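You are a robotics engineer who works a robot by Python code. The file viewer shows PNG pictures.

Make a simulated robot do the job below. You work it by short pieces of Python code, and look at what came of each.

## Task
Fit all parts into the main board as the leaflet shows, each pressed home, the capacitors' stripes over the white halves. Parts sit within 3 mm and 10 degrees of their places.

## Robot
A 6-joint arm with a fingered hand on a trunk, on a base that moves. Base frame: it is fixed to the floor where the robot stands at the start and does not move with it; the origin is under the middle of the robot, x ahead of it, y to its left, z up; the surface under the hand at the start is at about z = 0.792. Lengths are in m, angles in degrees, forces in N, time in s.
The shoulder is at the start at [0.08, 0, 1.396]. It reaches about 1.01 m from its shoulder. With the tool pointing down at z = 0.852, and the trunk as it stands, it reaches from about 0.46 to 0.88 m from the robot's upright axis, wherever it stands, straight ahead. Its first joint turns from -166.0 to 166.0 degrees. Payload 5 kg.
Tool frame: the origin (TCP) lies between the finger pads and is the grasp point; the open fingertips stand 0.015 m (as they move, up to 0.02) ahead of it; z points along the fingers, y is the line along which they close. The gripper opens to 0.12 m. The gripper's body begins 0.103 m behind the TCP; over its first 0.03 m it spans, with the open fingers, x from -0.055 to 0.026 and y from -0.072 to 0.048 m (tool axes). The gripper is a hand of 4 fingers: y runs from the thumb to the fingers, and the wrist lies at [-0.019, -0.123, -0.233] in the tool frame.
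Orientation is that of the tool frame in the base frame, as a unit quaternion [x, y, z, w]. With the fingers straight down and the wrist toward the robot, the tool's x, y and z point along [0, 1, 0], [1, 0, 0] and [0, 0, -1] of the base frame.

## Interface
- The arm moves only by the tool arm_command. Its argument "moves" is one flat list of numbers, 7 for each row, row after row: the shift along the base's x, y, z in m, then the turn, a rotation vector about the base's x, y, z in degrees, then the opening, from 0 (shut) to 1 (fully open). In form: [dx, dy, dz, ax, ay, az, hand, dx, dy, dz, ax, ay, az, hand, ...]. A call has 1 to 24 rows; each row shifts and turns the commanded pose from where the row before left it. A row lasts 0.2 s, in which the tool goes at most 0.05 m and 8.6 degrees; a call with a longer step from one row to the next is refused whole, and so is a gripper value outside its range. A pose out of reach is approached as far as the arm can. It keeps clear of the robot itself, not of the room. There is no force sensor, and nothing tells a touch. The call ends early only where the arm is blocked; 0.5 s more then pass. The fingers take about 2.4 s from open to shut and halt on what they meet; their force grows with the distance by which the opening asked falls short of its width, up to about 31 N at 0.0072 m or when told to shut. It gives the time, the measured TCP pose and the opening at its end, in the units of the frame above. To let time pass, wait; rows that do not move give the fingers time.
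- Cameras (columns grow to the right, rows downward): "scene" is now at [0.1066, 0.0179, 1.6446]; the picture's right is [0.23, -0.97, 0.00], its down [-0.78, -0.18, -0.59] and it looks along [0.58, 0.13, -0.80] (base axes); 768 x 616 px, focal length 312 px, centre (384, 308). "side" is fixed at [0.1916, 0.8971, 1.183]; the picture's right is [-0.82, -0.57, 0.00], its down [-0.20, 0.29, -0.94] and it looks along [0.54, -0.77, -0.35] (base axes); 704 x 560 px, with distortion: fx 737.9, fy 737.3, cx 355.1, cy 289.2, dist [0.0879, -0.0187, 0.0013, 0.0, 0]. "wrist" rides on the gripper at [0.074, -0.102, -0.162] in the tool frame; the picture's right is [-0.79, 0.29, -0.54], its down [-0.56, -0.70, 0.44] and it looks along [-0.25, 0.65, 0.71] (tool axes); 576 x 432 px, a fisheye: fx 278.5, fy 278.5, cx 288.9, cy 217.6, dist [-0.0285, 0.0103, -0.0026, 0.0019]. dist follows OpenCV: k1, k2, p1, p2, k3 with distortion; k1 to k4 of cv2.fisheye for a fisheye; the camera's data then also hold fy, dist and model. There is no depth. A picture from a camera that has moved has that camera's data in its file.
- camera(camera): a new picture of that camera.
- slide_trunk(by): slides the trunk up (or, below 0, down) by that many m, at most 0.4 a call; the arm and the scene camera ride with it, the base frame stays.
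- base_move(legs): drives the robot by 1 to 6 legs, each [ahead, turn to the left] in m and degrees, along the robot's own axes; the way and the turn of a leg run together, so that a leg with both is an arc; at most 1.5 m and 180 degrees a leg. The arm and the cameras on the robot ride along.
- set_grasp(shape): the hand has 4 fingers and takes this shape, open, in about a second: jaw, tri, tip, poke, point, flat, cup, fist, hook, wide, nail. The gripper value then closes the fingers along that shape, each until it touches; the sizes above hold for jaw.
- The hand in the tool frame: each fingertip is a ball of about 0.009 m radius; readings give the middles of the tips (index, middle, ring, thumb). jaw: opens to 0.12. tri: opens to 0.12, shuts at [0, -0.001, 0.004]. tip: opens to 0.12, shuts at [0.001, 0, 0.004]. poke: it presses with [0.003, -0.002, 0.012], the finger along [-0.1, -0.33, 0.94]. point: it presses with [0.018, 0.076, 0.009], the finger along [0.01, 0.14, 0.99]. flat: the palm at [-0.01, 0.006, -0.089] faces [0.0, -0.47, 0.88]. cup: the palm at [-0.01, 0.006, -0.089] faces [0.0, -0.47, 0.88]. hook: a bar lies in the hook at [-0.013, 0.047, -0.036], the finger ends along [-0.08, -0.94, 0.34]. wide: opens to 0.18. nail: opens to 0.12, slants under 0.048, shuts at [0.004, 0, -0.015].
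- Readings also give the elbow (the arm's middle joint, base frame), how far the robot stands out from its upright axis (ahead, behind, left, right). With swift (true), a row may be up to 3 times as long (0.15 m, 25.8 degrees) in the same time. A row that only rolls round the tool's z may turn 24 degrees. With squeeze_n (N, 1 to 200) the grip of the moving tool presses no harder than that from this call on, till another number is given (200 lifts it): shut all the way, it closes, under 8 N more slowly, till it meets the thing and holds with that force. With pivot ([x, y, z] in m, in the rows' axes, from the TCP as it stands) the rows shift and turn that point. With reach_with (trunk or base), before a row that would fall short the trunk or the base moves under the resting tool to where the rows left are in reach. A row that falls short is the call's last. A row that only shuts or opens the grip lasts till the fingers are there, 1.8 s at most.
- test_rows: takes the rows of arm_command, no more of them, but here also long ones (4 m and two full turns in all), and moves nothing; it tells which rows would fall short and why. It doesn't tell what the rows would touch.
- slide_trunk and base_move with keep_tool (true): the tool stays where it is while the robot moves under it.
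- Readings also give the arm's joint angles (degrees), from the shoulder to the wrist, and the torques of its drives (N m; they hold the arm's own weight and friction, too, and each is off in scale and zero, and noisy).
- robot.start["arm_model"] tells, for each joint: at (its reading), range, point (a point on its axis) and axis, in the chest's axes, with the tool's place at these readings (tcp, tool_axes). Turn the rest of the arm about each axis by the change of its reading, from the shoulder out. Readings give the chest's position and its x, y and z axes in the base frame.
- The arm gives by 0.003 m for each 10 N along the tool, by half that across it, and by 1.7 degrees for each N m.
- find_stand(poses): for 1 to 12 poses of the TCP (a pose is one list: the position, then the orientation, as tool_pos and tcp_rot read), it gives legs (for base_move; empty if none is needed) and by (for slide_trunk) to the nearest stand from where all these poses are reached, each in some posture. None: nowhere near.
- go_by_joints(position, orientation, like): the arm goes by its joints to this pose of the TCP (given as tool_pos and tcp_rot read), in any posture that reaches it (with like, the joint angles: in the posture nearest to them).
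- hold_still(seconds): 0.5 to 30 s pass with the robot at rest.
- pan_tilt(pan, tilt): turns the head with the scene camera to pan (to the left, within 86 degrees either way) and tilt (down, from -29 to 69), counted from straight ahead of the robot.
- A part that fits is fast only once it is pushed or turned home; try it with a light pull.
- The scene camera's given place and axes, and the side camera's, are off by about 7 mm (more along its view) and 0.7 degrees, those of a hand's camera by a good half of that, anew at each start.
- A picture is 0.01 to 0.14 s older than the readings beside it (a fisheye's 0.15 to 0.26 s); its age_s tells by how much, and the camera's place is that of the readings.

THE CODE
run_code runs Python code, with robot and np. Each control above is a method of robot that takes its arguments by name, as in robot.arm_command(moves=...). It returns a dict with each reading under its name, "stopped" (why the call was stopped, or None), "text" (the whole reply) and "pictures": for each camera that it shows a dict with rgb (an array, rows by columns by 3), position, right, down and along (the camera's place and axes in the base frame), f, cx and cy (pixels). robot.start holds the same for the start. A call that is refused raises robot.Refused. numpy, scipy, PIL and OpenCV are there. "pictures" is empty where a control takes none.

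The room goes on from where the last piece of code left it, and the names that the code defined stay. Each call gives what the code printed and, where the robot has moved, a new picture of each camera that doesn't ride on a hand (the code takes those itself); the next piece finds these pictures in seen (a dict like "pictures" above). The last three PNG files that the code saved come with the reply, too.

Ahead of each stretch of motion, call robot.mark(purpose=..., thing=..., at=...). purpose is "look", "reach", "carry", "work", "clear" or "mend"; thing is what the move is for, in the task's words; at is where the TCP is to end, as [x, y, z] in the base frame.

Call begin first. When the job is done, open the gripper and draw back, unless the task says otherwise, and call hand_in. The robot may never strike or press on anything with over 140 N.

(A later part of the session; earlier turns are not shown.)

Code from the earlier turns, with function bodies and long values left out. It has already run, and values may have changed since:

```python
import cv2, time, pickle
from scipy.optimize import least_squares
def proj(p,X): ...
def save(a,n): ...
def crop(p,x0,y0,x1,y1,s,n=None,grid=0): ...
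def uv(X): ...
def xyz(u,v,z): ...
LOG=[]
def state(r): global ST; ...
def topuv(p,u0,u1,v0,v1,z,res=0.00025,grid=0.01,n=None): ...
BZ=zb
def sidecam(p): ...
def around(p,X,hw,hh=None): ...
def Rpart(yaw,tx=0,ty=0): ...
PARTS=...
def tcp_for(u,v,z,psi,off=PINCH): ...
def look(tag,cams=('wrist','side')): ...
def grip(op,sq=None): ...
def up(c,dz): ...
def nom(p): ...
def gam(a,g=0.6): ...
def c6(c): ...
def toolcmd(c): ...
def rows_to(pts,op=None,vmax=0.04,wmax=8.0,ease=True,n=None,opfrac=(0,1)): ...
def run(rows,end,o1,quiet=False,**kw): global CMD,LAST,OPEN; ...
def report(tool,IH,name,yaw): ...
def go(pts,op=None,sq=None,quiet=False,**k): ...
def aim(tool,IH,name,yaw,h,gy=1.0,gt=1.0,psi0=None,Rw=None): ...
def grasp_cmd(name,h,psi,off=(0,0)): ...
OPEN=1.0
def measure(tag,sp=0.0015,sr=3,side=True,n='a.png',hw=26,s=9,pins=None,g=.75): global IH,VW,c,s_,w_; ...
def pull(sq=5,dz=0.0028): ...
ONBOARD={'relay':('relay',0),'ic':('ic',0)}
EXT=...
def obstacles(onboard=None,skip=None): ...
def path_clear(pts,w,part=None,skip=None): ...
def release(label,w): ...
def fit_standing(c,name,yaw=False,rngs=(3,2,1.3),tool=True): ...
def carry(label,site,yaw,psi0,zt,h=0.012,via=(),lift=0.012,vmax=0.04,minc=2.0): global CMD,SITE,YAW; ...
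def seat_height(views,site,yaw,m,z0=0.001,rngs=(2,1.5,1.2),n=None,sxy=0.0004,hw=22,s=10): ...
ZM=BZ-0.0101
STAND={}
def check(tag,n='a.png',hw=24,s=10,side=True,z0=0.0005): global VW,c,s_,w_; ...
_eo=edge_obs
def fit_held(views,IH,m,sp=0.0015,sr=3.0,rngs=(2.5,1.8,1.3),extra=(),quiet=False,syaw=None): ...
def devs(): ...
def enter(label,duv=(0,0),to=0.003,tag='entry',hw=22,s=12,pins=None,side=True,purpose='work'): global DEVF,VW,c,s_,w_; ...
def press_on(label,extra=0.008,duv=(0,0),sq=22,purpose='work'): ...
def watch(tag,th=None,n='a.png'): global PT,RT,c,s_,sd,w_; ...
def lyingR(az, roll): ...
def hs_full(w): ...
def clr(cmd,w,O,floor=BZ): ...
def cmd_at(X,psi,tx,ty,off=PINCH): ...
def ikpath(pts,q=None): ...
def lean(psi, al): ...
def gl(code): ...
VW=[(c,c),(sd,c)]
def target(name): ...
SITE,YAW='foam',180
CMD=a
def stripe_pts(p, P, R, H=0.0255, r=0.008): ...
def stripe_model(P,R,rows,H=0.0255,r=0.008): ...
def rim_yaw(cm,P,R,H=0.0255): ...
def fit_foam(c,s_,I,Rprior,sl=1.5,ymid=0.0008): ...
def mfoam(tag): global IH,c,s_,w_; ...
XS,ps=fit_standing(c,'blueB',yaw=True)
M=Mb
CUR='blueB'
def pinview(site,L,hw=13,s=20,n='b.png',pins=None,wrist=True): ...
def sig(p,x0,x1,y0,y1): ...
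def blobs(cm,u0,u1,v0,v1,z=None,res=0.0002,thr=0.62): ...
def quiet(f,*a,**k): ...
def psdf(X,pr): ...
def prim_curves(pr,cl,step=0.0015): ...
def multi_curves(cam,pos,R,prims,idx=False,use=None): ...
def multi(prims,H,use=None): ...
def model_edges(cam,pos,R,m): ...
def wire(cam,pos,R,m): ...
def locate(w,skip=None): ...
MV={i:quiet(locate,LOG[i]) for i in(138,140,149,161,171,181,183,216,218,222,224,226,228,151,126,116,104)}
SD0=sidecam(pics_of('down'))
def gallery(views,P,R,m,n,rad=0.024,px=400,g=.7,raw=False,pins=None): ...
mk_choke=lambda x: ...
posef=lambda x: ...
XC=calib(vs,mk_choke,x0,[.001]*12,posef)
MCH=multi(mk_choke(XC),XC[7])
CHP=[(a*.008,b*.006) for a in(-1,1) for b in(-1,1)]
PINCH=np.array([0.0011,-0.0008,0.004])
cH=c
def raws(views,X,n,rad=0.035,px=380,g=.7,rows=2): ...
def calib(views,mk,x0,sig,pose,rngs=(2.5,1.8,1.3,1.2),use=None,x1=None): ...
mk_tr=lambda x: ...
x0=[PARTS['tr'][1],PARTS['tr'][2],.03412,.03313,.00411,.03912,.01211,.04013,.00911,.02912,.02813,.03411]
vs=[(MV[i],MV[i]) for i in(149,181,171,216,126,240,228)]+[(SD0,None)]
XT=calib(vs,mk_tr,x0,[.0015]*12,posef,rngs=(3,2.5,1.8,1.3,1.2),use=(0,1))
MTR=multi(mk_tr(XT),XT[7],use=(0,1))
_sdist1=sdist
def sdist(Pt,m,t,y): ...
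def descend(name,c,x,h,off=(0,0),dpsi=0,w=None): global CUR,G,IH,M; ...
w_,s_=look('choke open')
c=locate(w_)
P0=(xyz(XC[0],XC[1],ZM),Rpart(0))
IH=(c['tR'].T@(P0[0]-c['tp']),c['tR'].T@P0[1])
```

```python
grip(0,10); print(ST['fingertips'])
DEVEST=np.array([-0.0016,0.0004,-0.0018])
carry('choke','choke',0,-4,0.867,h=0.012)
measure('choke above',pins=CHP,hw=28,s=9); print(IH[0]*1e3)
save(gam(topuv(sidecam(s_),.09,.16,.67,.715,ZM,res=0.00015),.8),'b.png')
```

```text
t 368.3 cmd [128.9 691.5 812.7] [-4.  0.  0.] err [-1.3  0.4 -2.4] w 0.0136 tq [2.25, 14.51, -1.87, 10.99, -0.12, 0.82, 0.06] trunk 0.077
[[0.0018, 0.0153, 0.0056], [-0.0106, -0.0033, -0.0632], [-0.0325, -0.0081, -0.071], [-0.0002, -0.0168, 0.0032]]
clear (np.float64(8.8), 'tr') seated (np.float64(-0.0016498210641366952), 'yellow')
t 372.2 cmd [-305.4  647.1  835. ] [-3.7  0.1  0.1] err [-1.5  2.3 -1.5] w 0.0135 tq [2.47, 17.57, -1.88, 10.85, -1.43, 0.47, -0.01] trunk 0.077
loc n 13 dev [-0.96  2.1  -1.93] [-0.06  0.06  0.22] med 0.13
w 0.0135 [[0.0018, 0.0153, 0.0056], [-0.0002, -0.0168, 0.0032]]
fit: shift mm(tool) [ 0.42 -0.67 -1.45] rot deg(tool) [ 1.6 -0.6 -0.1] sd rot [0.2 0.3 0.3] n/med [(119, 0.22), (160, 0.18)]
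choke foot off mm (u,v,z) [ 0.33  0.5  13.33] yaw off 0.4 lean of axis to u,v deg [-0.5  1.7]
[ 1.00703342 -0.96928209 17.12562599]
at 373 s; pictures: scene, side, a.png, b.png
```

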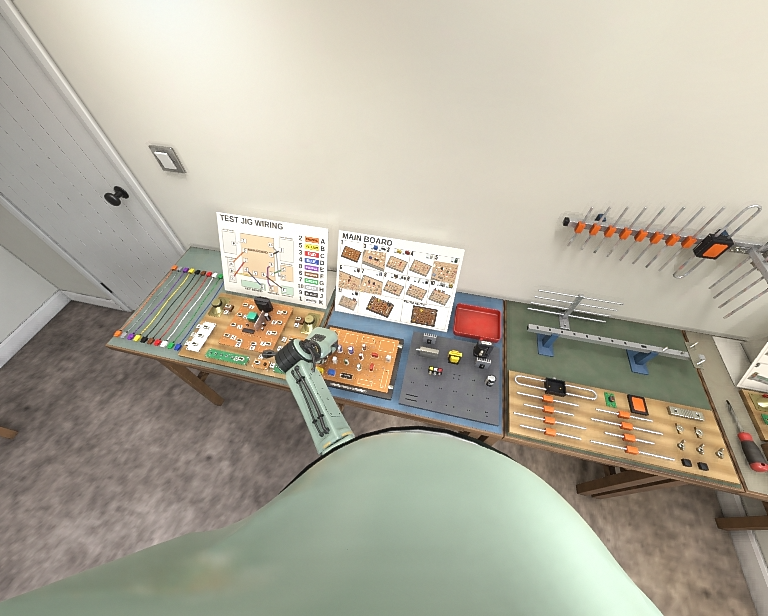

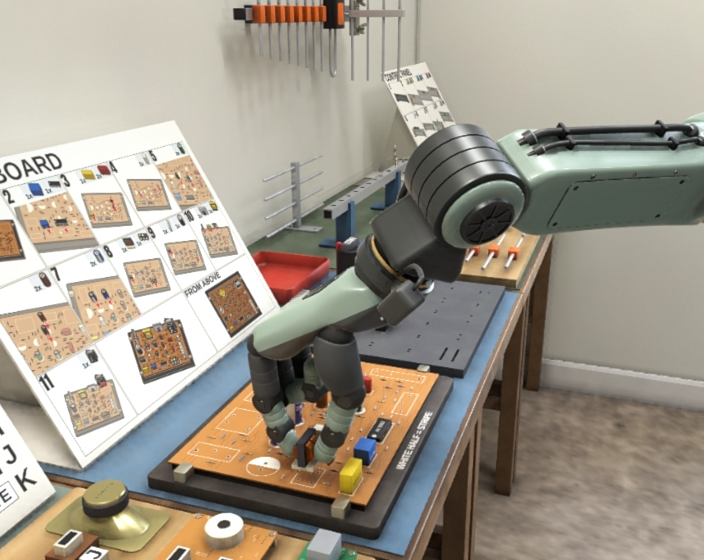

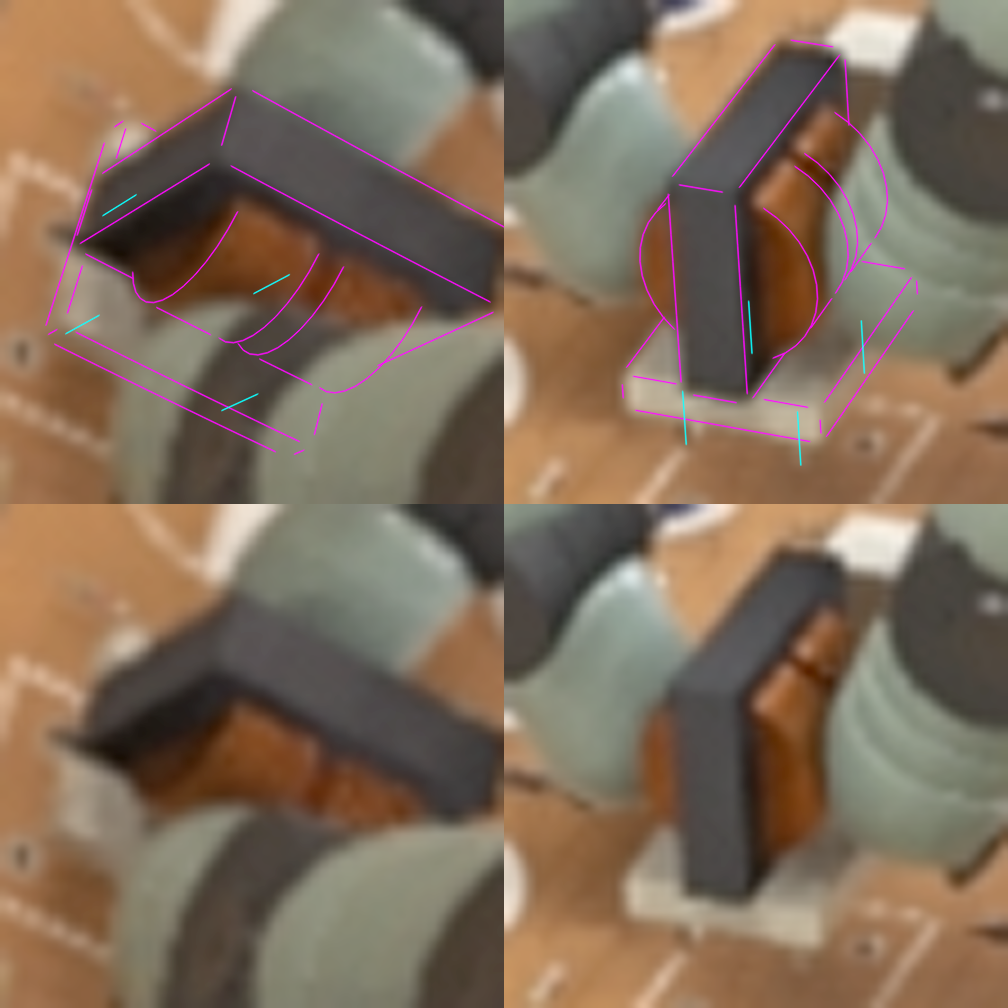

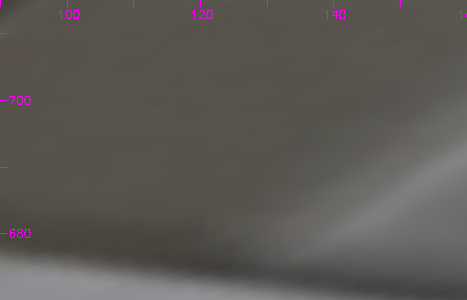

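```python
def low(tag,h=0.0085,pins=None,hw=28,s=9,side=True,bias=(0,-0.0002),sp=0.0007,sr=1.5,**k):
    t=aim(c,IH,SITE,YAW,h,**k); t[:2]+=bias; go([t],vmax=0.005,wmax=4)
    return measure(tag+' low',sp=sp,sr=sr,pins=pins,hw=hw,s=s,side=side)
d,yw,ln=low('choke',pins=CHP,gt=0.8); pinview('choke',[s_],hw=22,s=14)
```

```text
t 373.4 cmd [-305.6  646.   830.2] [-4.1  1.4  0.4] err [ 0.3  0.2 -1.9] w 0.0135 tq [2.12, 18.08, -1.9, 10.91, -1.58, 0.49, 0.07] trunk 0.077
loc n 13 dev [-1.46  1.78 -2.16] [-0.06 -0.02  0.28] med 0.09
w 0.0135 [[0.0018, 0.0153, 0.0056], [-0.0002, -0.0168, 0.0032]]
fit: shift mm(tool) [ 0.1  -0.1  -0.11] rot deg(tool) [ 0.2  0.1 -0.1] sd rot [0.2 0.3 0.3] n/med [(122, 0.21), (162, 0.18)]
choke foot off mm (u,v,z) [-0.62 -0.68  8.37] yaw off 0.2 lean of axis to u,v deg [-0.1  0.6]
at 374 s; pictures: scene, side, a.png, b.png
```

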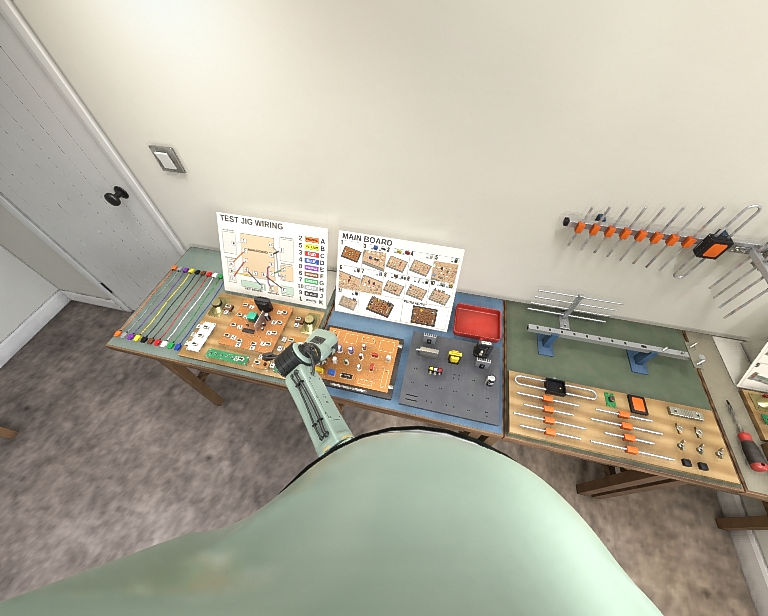

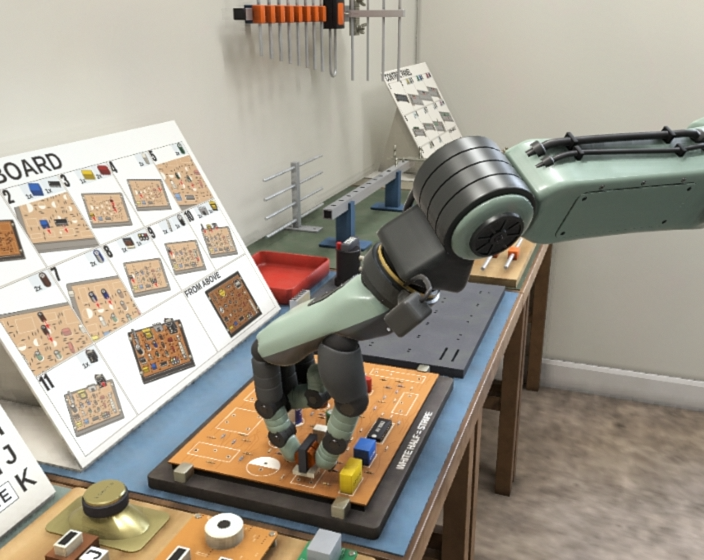

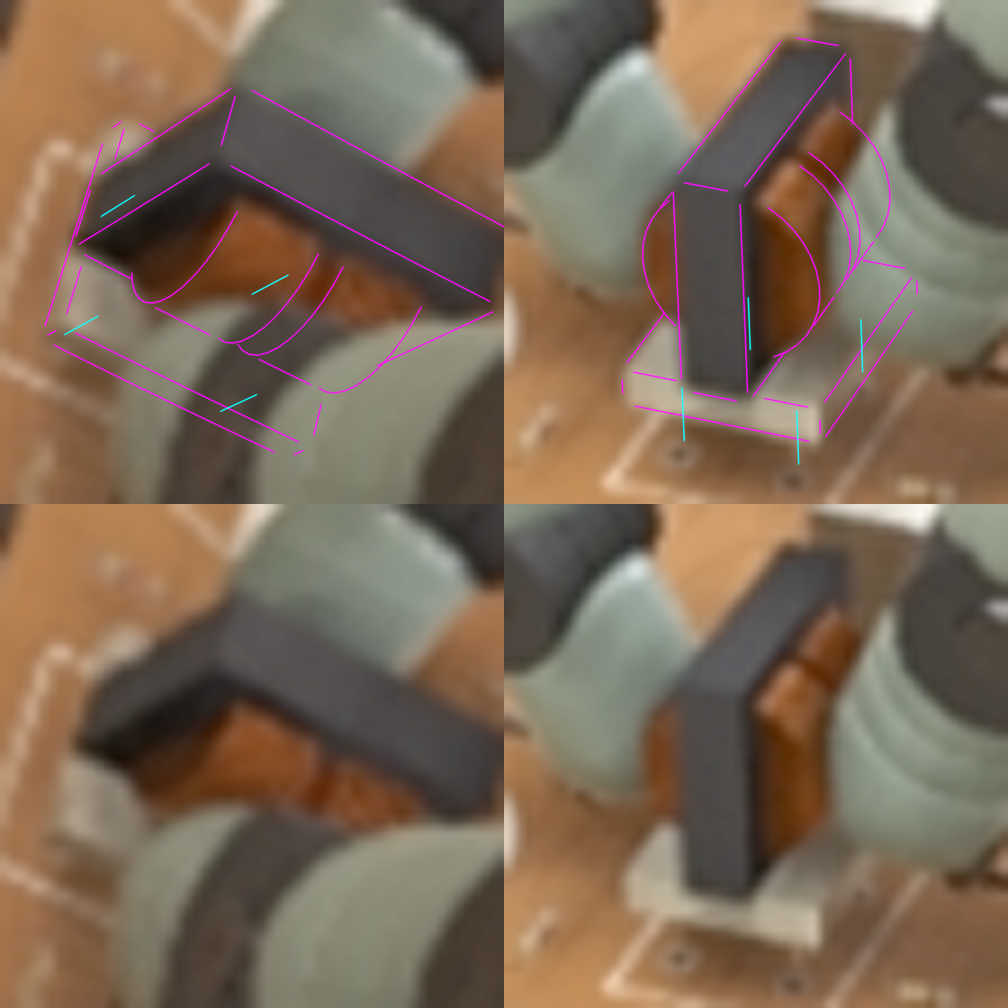

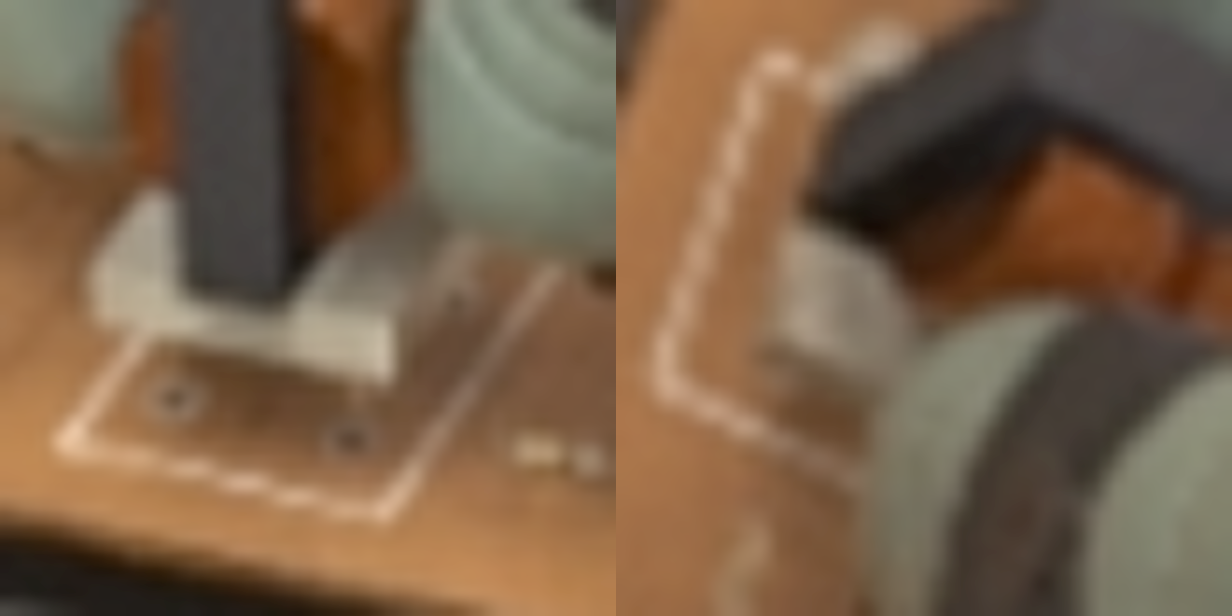

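```python
d,load=enter('choke',duv=(0.0006,0.0004),to=0.0022,pins=CHP,hw=28,s=9); pinview('choke',[s_],hw=22,s=14)
```

```text
t 374.6 cmd [-305.   646.4  824. ] [-4.1  1.4  0.4] err [-1.6  1.7  0.3] w 0.0127 tq [2.52, 16.36, -2.18, 8.81, -1.27, 0.23, 0.03] trunk 0.077
loc n 12 dev [-1.12  2.57  0.41] [-0.02  0.04  0.25] med 0.13
fit: shift mm(tool) [ 0.08 -0.23 -0.35] rot deg(tool) [-0.6 -0.9  0.6] sd rot [0.2 0.3 0.3] n/med [(122, 0.19), (157, 0.17)]
choke foot off mm (u,v,z) [0.49 0.45 5.11] yaw off -0.4 lean of axis to u,v deg [-0.9  0. ]
load ~ 8.6 [[0.0018, 0.0153, 0.0056], [-0.0002, -0.0168, 0.0032]]
at 375 s; pictures: scene, side, a.png, b.png
```

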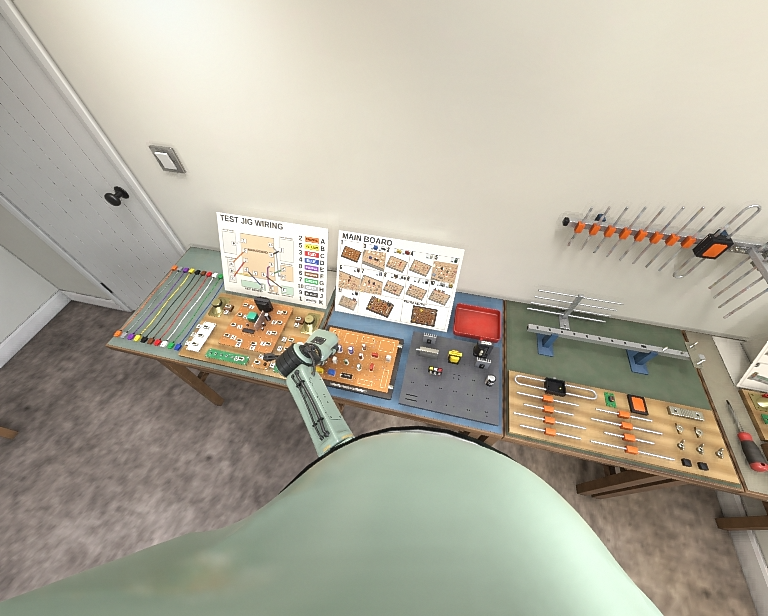

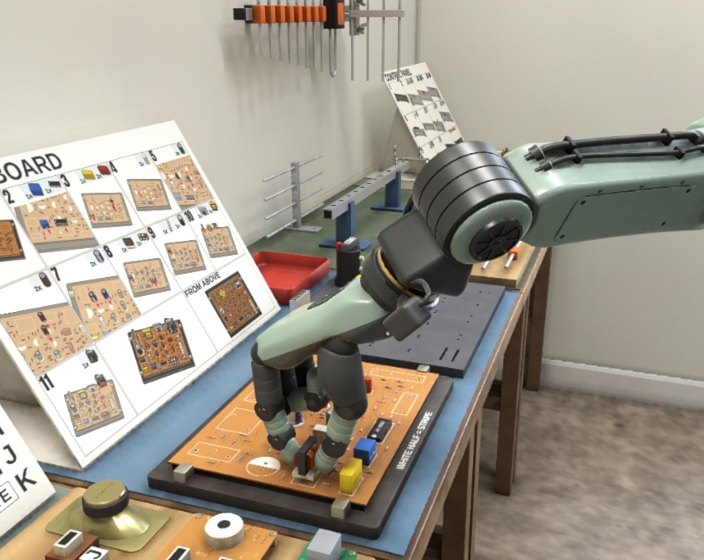

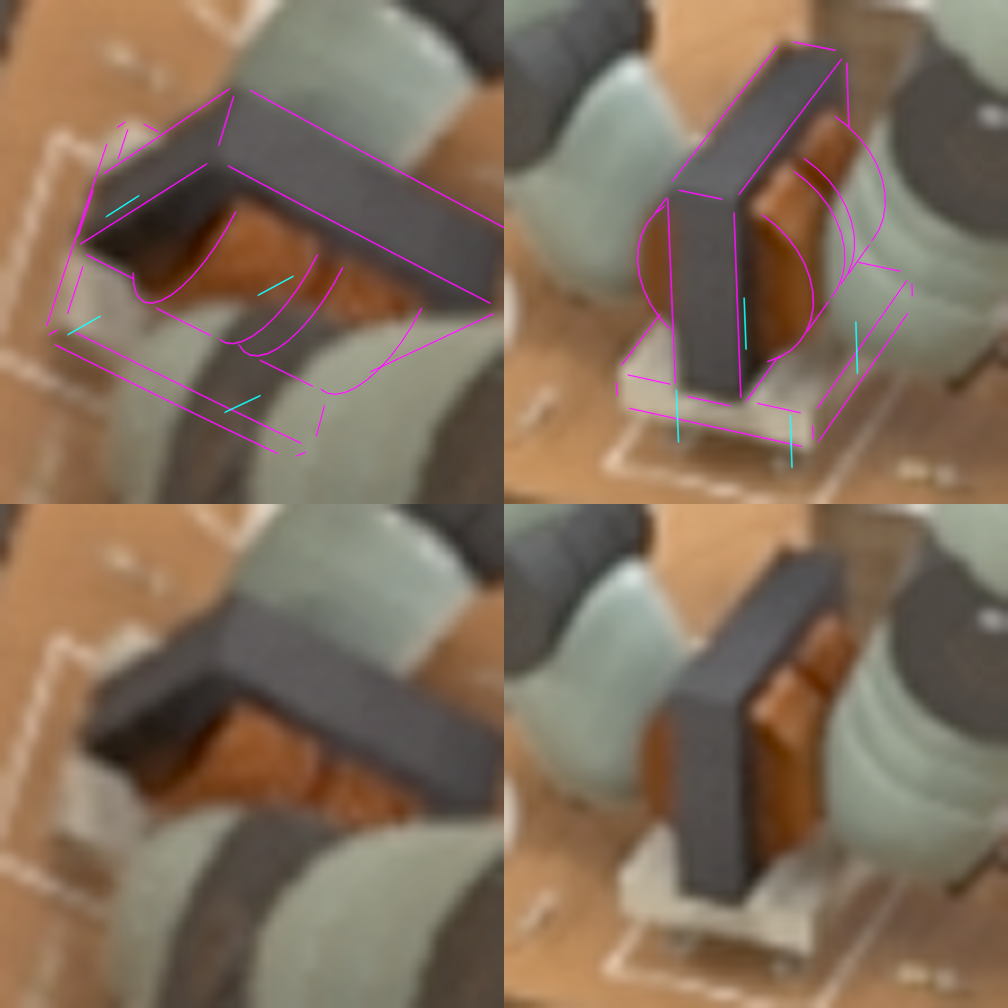

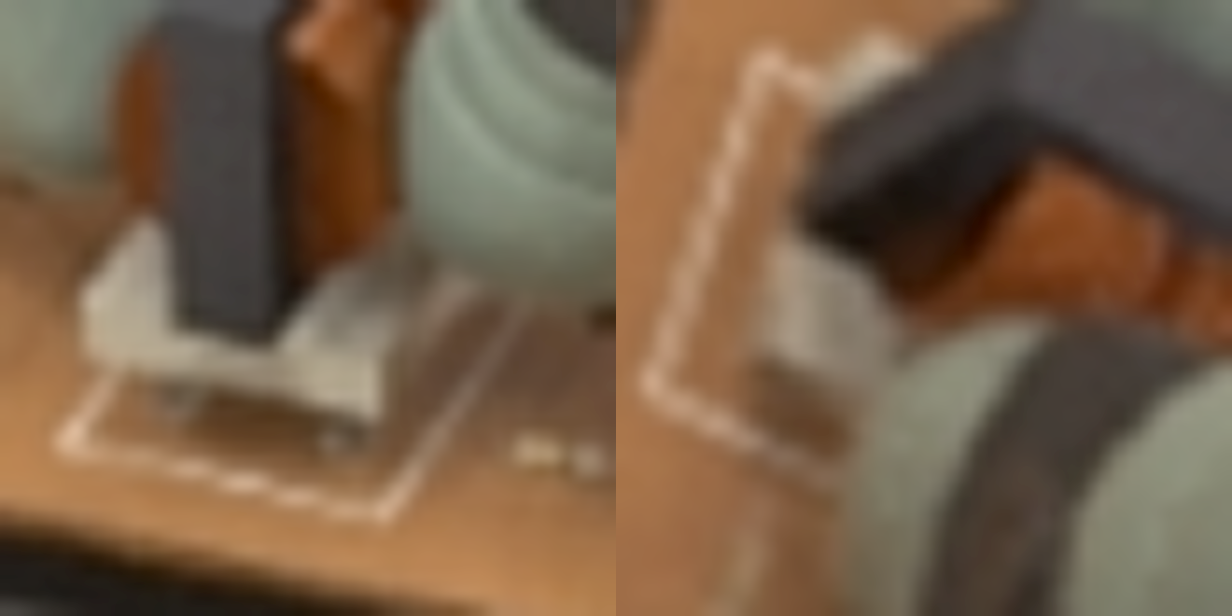

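```python
press_on('choke',extra=0.008,duv=(-0.0003,-0.0004),sq=22)
x=check('choke pressed',n='b.png',hw=28,s=9); print(ST['fingertips'])
I=fit_held(VW,IH,M,0.001,2); report(c,I,SITE,YAW); pinview('choke',[s_],hw=22,s=14,n='c.png')
```

```text
t 376.2 cmd [-305.3  646.   813.8] [-4.1  1.4  0.4] err [1.  2.3 4.5] w 0.0126 tq [1.12, 14.11, -1.87, 5.79, 0.28, 0.71, 0.08] trunk 0.077
loc n 11 dev [0.73 2.74 4.8 ] [ 0.08  0.11 -0.06] med 0.11
w 0.0126 load N ~ 23.2 tool over board 16.0 foot if unmoved [ 1.8  0.3 -1. ]
choke seat mm [-0.06  0.34 -0.02] [109, 142]
[[0.0052, 0.0144, 0.0057], [-0.0105, -0.0024, -0.0691], [-0.0319, -0.0051, -0.0761], [0.0024, -0.016, 0.0025]]
fit: shift mm(tool) [ 1.93 -0.23 -1.08] rot deg(tool) [-1.1 -0.5 -0.2] sd rot [0.2 0.3 0.3] n/med [(113, 0.18), (145, 0.17)]
choke foot off mm (u,v,z) [0.1  0.55 0.06] yaw off 0.0 lean of axis to u,v deg [-0.6 -0.6]
at 377 s; pictures: scene, side, b.png, c.png
```

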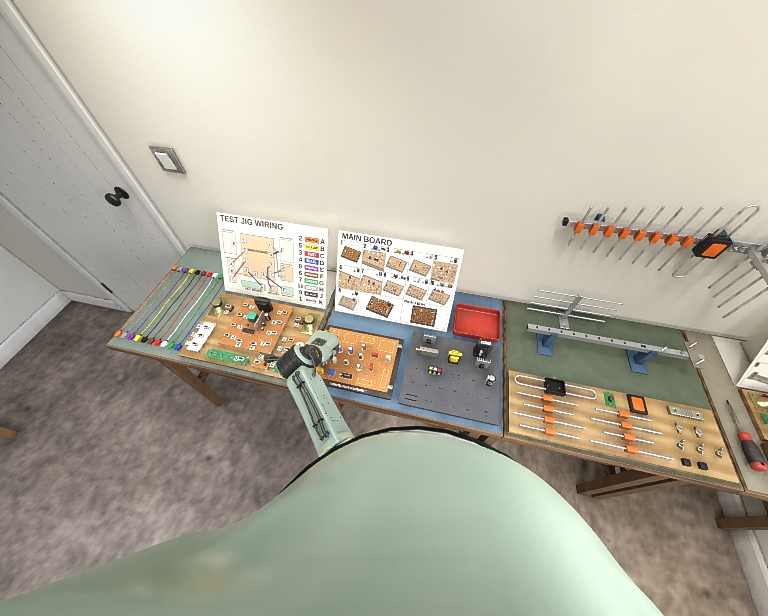

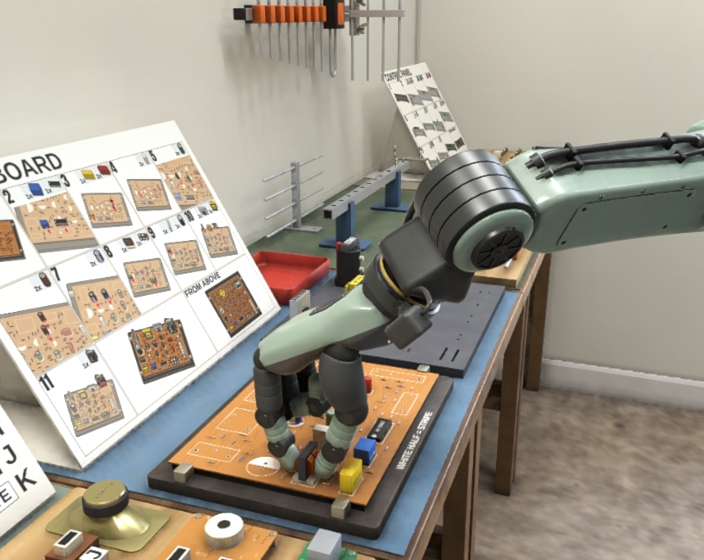

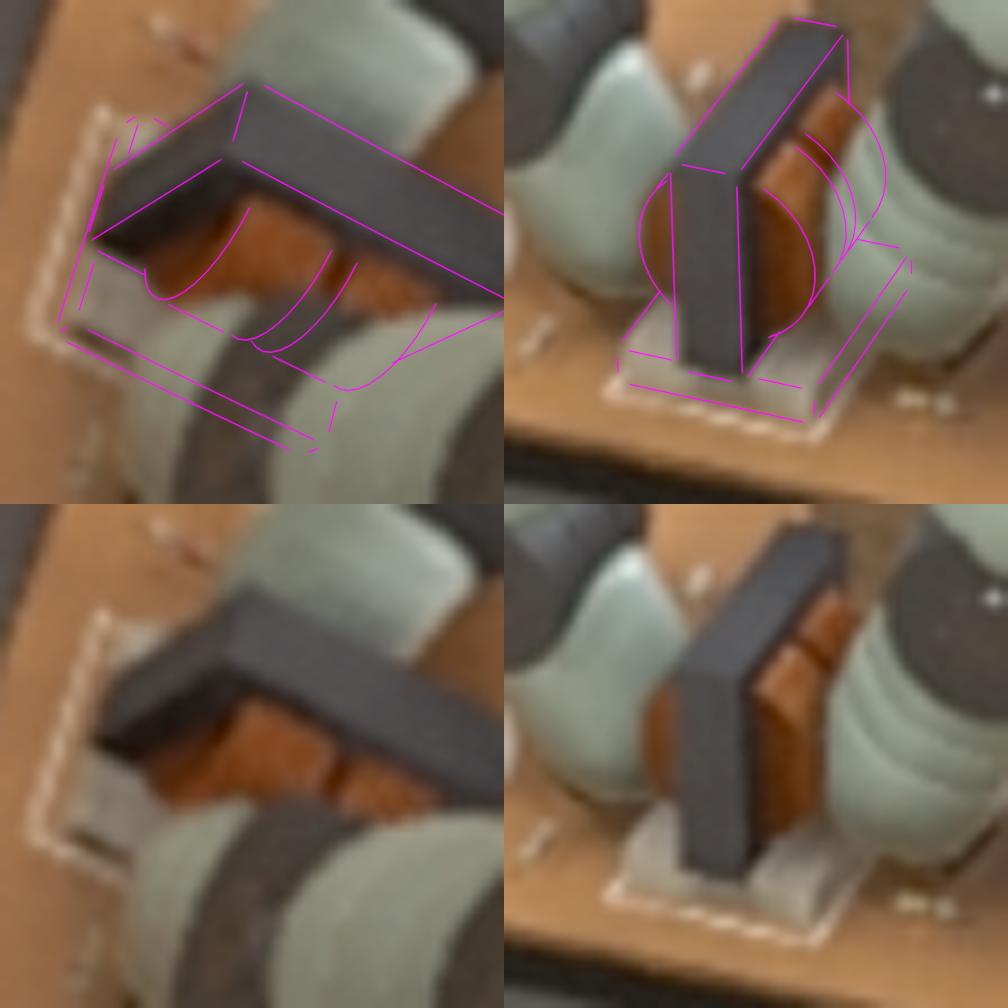

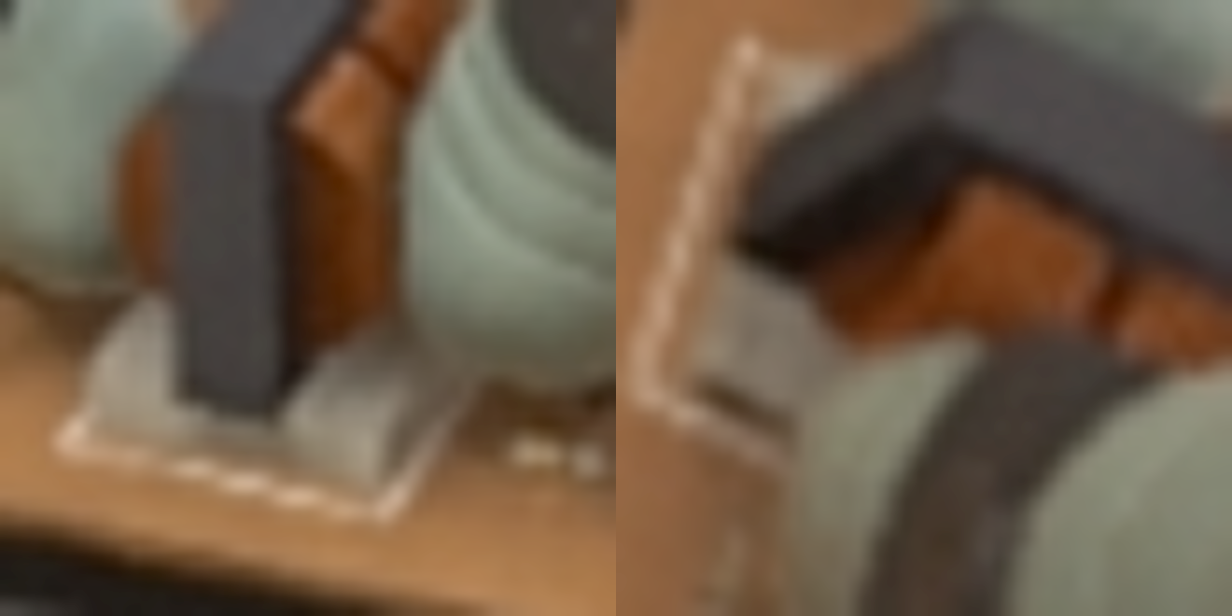

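```python
pull(); x=check('choke pulled',n='c.png',hw=28,s=9)
def siteview(site,ids,hw=.03,hh=.02,res=0.00012):
    t=uv(target(site)); ims=[]
    for i in ids:
        cm=quiet(locate,LOG[i],skip=[]) if i not in MV else MV[i]
        a=gam(topuv(cm,t[0]-hw,t[0]+hw,t[1]-hh,t[1]+hh,BZ,res=res),.9).copy(); cv2.drawMarker(a,(int(round(hw/res)),int(round(hh/res))),(0,255,255),0,14); ims.append(a)
    return np.hstack(ims)
save(np.vstack([siteview('av',(128,151)),siteview('av',(141,130))]),'a.png')
raws([MV[149],MV[181],MV[171],MV[216],MV[126],MV[218],MV[222],SD0],xyz(PARTS['av'][1],PARTS['av'][2],ZM+.01),'b.png',rad=.03)
```

```text
t 378.2 cmd [-305.3  646.   824.2] [-4.1  1.4  0.4] err [-1.4  0.9 -3.6] w 0.0104 tq [1.91, 18.71, -1.79, 11.47, -1.43, 0.48, 0.06] trunk 0.077
loc n 11 dev [-0.87  2.24 -3.85] [-0.07 -0.05  0.33] med 0.14
w 0.012 load N ~ -5.6 tool over board 17.7 foot if unmoved [ 0.3 -0.2  0.7]
choke seat mm [ 0.07  0.23 -0.14] [110, 150]
at 379 s; pictures: scene, side, c.png, a.png, b.png
```

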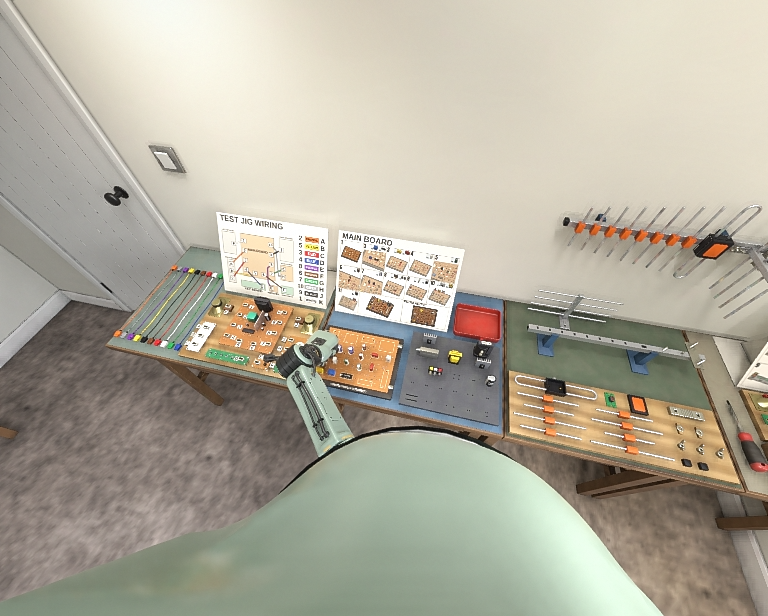

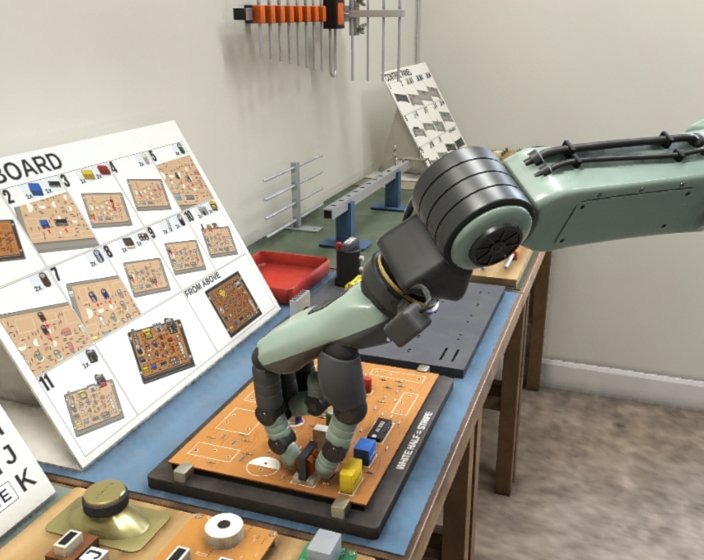

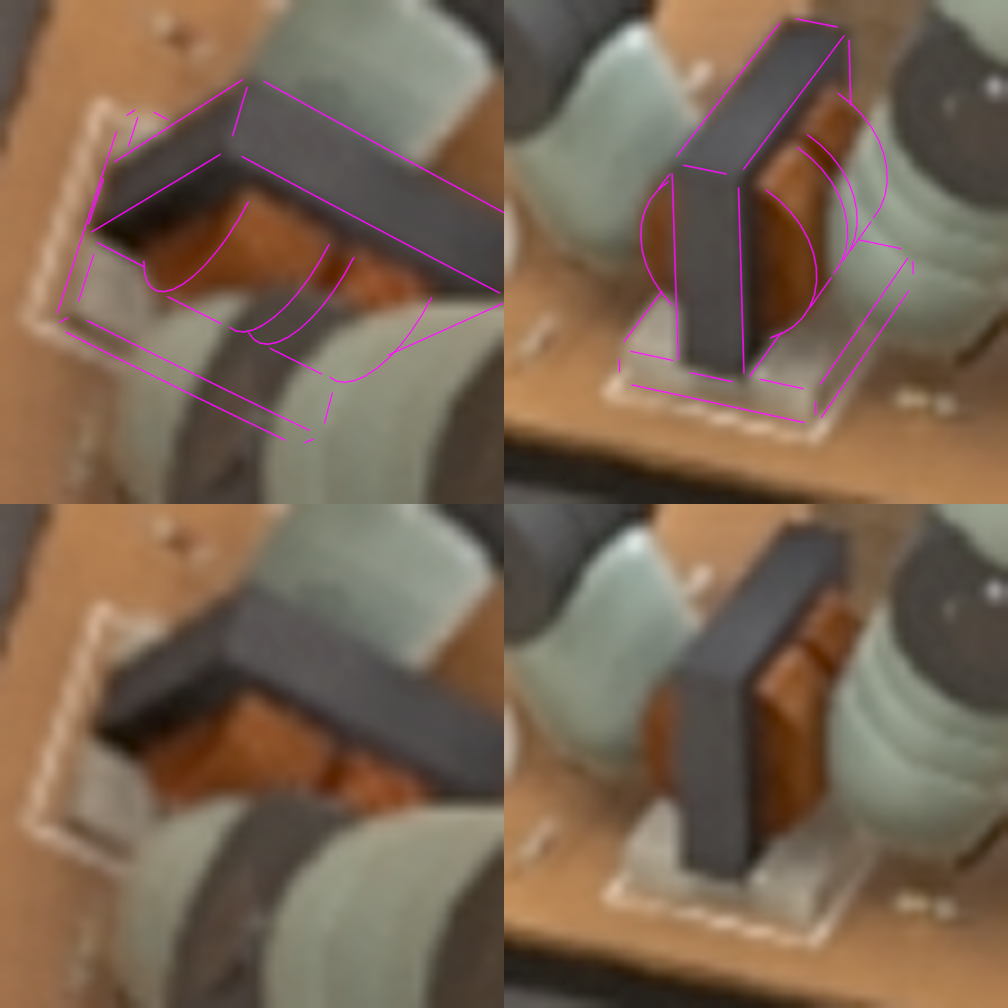

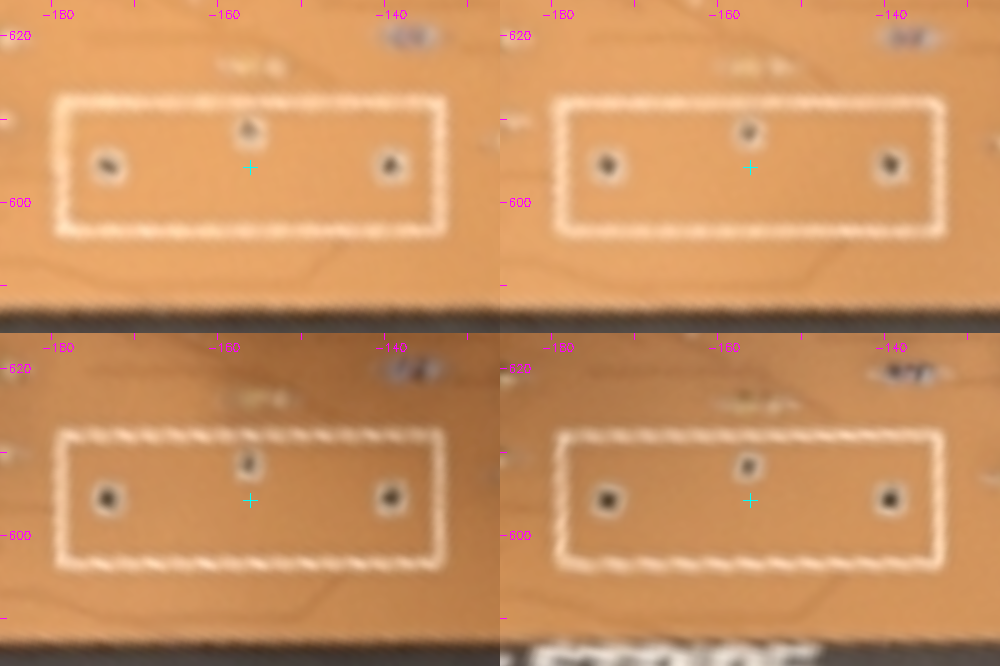

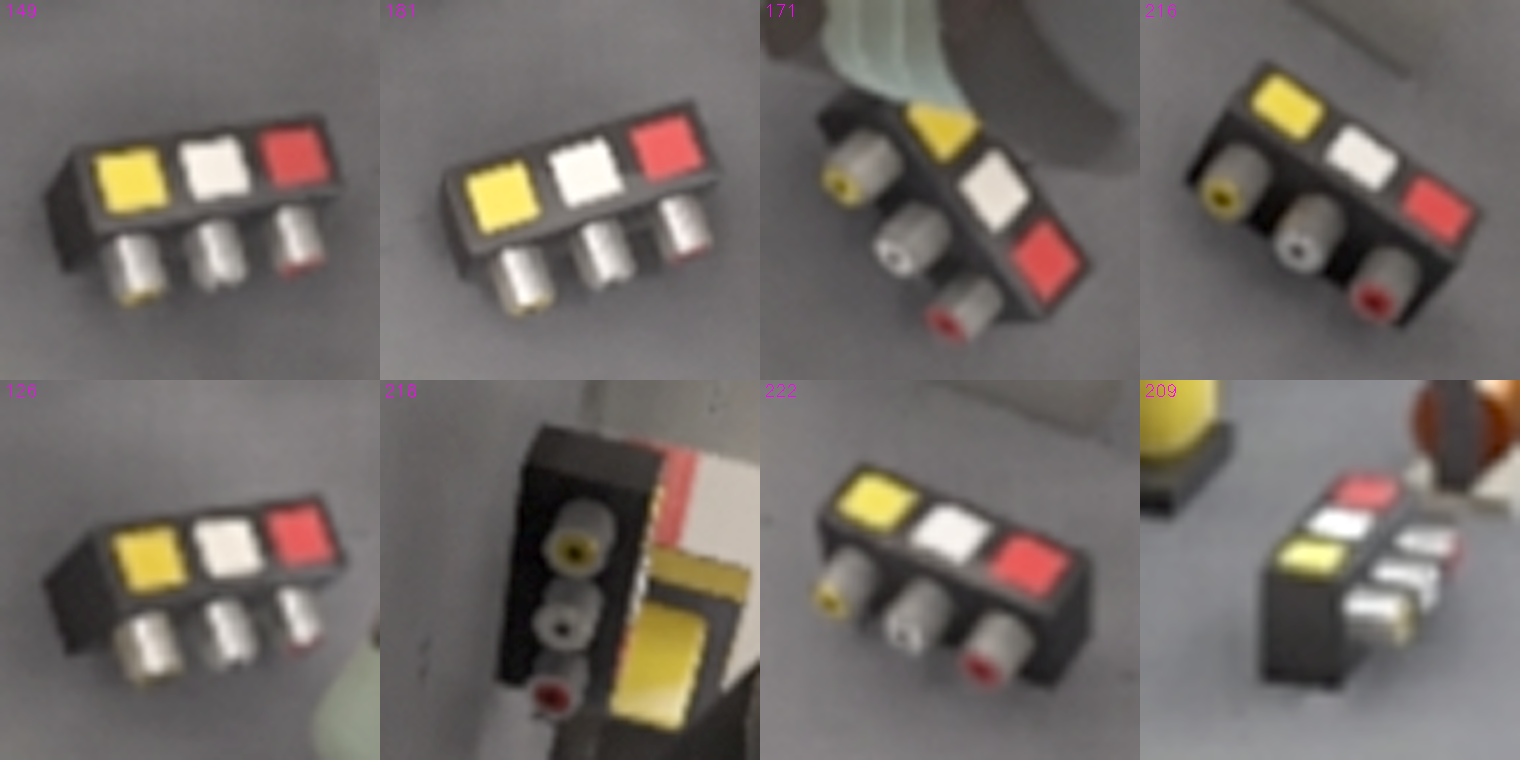

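```python
def mk_av(x):
    P=[('b',0,0,0,x[2],x[3],x[4])]
    P+=[('b',k*x[5],0,x[4]-0.00005,x[6],x[7],0.0001) for k in(-1,0,1)]
    P+=[('c',1,-x[3]/2-x[8],-x[3]/2,k*x[5],x[9],x[10]) for k in(-1,0,1)]
    return P
x0=[PARTS['av'][1],PARTS['av'][2],.04311,.01311,.01911,.0140,.00961,.00961,.00951,.01011,.00415]
vs=[(MV[i],MV[i]) for i in(149,181,216,126,240,228,222,224)]+[(SD0,None)]
XA=calib(vs,mk_av,x0,[.001]*11,posef,rngs=(2,1.5,1.2,1.2)); MAV=multi(mk_av(XA),XA[4]); AVP=[(-.017,0),(.017,0),(0,.004)]
gallery([MV[181],MV[216],MV[222],SD0],*posef(XA),MAV,'a.png',px=380,rad=.03)
PARTS['av']=[MAV,XA[0],XA[1],0]; EXT['av']=('box',.043,.03,.0195)
ob=dict(ONBOARD); ob['choke']=('choke',0); t=uv(target('av'))
for w in(.04,.053): print(w,clr(tcp_for(t[0],t[1],BZ+.0135,87),w,obstacles(ob,'av')),clr(tcp_for(XA[0],XA[1],ZM+.015,87),w,obstacles(ob,'av'),ZM))
g=c6(tcp_for(XA[0],XA[1],ZM+.015,87)); print(ikpath([up(CMD,.04),up(g,.04),g,c6(tcp_for(t[0],t[1],BZ+.0135,87))]))
```

```text
[ 55.4  694.59  43.13  13.67  20.21  14.01   9.63   8.6    8.19  11.04   4.  ] [305, 318, 315, 290, 335, 321, 305, 322, 269] med 0.45
0.04 ([(7.1, 'ic'), (26.3, 'greenB')], 4.5) ([(14.6, 'tuner'), (35.2, 'tr')], 6.0)
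0.053 ([(2.1, 'ic'), (26.5, 'greenB')], 4.5) ([(14.6, 'tuner'), (35.4, 'tr')], 6.0)
[(np.float64(0.0), 8, [-45, 8, 90, -29, -73, 52]), (np.float64(0.0), 20, [18, 21, 70, 36, -100, -101]), (np.float64(0.0), 9, [18, 22, 61, 36, -94, -106]), (np.float64(0.0), 8, [-7, 4, 88, 36, -86, -81])]
at 379 s; pictures: a.png
```

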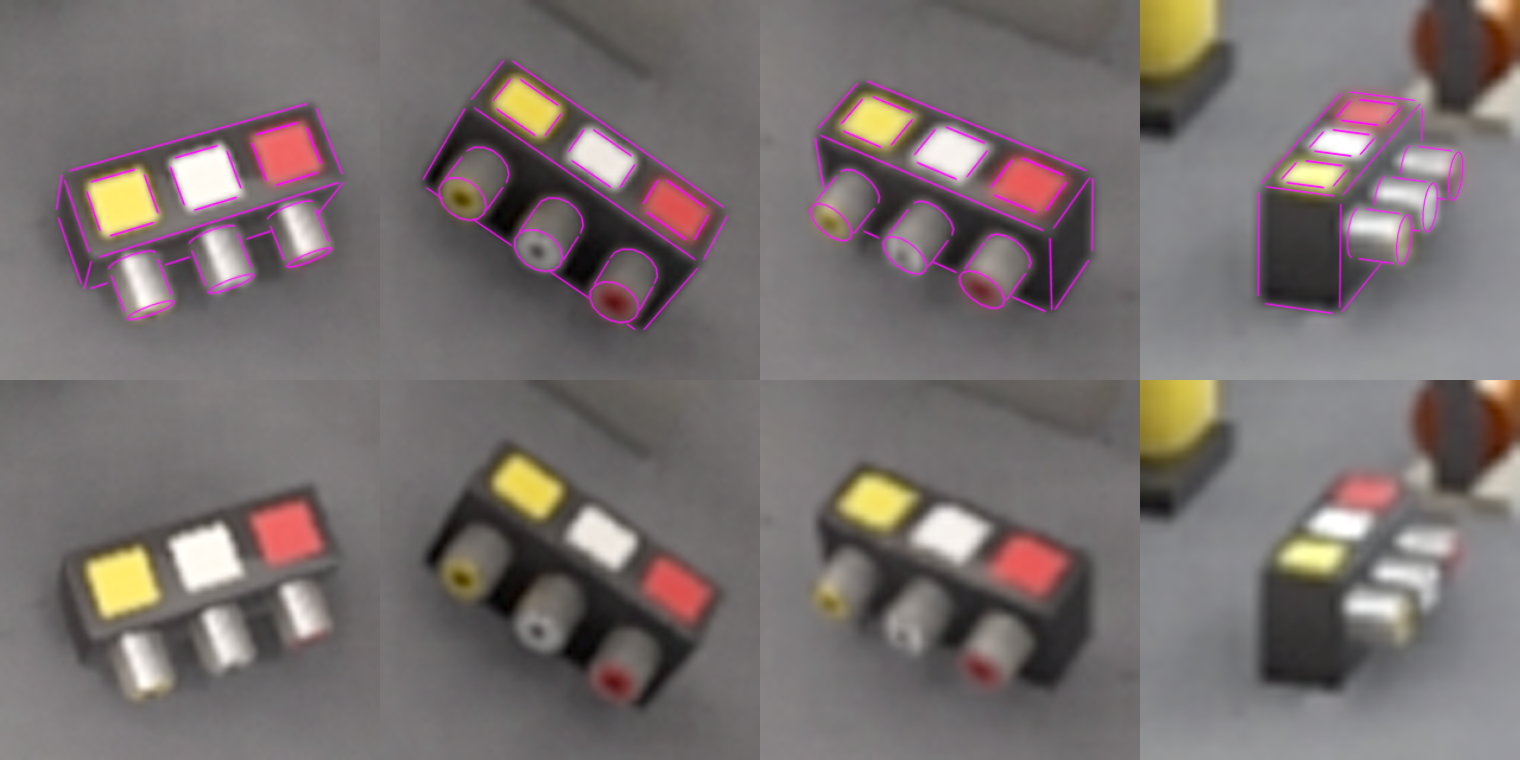

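```python
def fetch(label,name,h,psi,w,zt,hov=0.028,rise=0.022,via=(),off=(0,0),dry=False,opf=(0,0.6)):
    global c,w_,s_,XS,CMD
    g=grasp_cmd(name,h,psi,off); t=up(g,hov); a=CMD.copy(); d=t-a; f=min(0.2,0.025/np.linalg.norm(d[:2]))
    p0=up(a,rise); p1=a+d*f; p1[2]=max(zt,p0[2]); p2=t-d*f; p2[2]=max(zt,t[2])
    print('clear',path_clear([p0],OPEN*.12,skip=CUR),end=' '); CMD=p0; print(path_clear([p1,*via,p2,t],max(w,OPEN*.12)),'at grasp',clr(g+np.r_[DEVEST,0,0,0],w,obstacles(skip=name),ZM)); CMD=a
    if dry: print(ikpath([p0,p1,*via,p2,t,g])); return
    r1,e1,_=rows_to([p0],vmax=0.012,ease=False); CMD=e1; r2,e2,o=rows_to([p1,*via,p2,t],op=w/0.12,opfrac=opf); CMD=a
    robot.mark(purpose='reach',thing=label,at=xyz(*g[:3]).tolist()); run(r1+r2,e2,o)
    w_,s_=look(name+' hover'); c=locate(w_); MV[w_['id']]=c; XS,ps=fit_standing(c,name); print('w',ST['width'],[ST['fingertips'][i] for i in(0,3)])
    return ps
release('choke',0.020)
ps=fetch('AV sockets','av',0.016,88.5,0.054,0.868,hov=0.027,rise=0.026,off=(0,0.001))
gallery([c,sidecam(s_)],*ps,MAV,'a.png',px=500,rad=.04); save(gam(topuv(c,.0,.2,.62,.72,ZM,res=0.0002),.8),'b.png')
x=seat_height([(sidecam(s_),None)],'choke',0,MCH)
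```

```text
clear (np.float64(1.3), 'yellow') (np.float64(13.7), 'yellow') at grasp ([(15.5, 'tuner'), (33.3, 'tr')], 7.0)
t 383.9 cmd [ 56.2 696.3 841.4] [88.5  0.   0. ] err [-0.9 -1.5 -3.1] w 0.0507 tq [1.82, 22.32, -1.88, 9.51, 0.64, -0.73, 0.05] trunk 0.077
loc n 12 dev [-1.54  0.34 -2.61] [ 0.07 -0.11  0.11] med 0.16
holes 15 dev [-1.27  0.44 -1.89] [ 0.07 -0.23  0.14] med 0.16
av stands off by mm [ 0.35 -0.12] n 271
w 0.0507 [[0.0005, 0.0353, 0.0055], [-0.0007, -0.0365, 0.0045]]
choke seat mm [-0.04  0.17 -0.  ] [209]
at 384 s; pictures: scene, side, a.png, b.png
```

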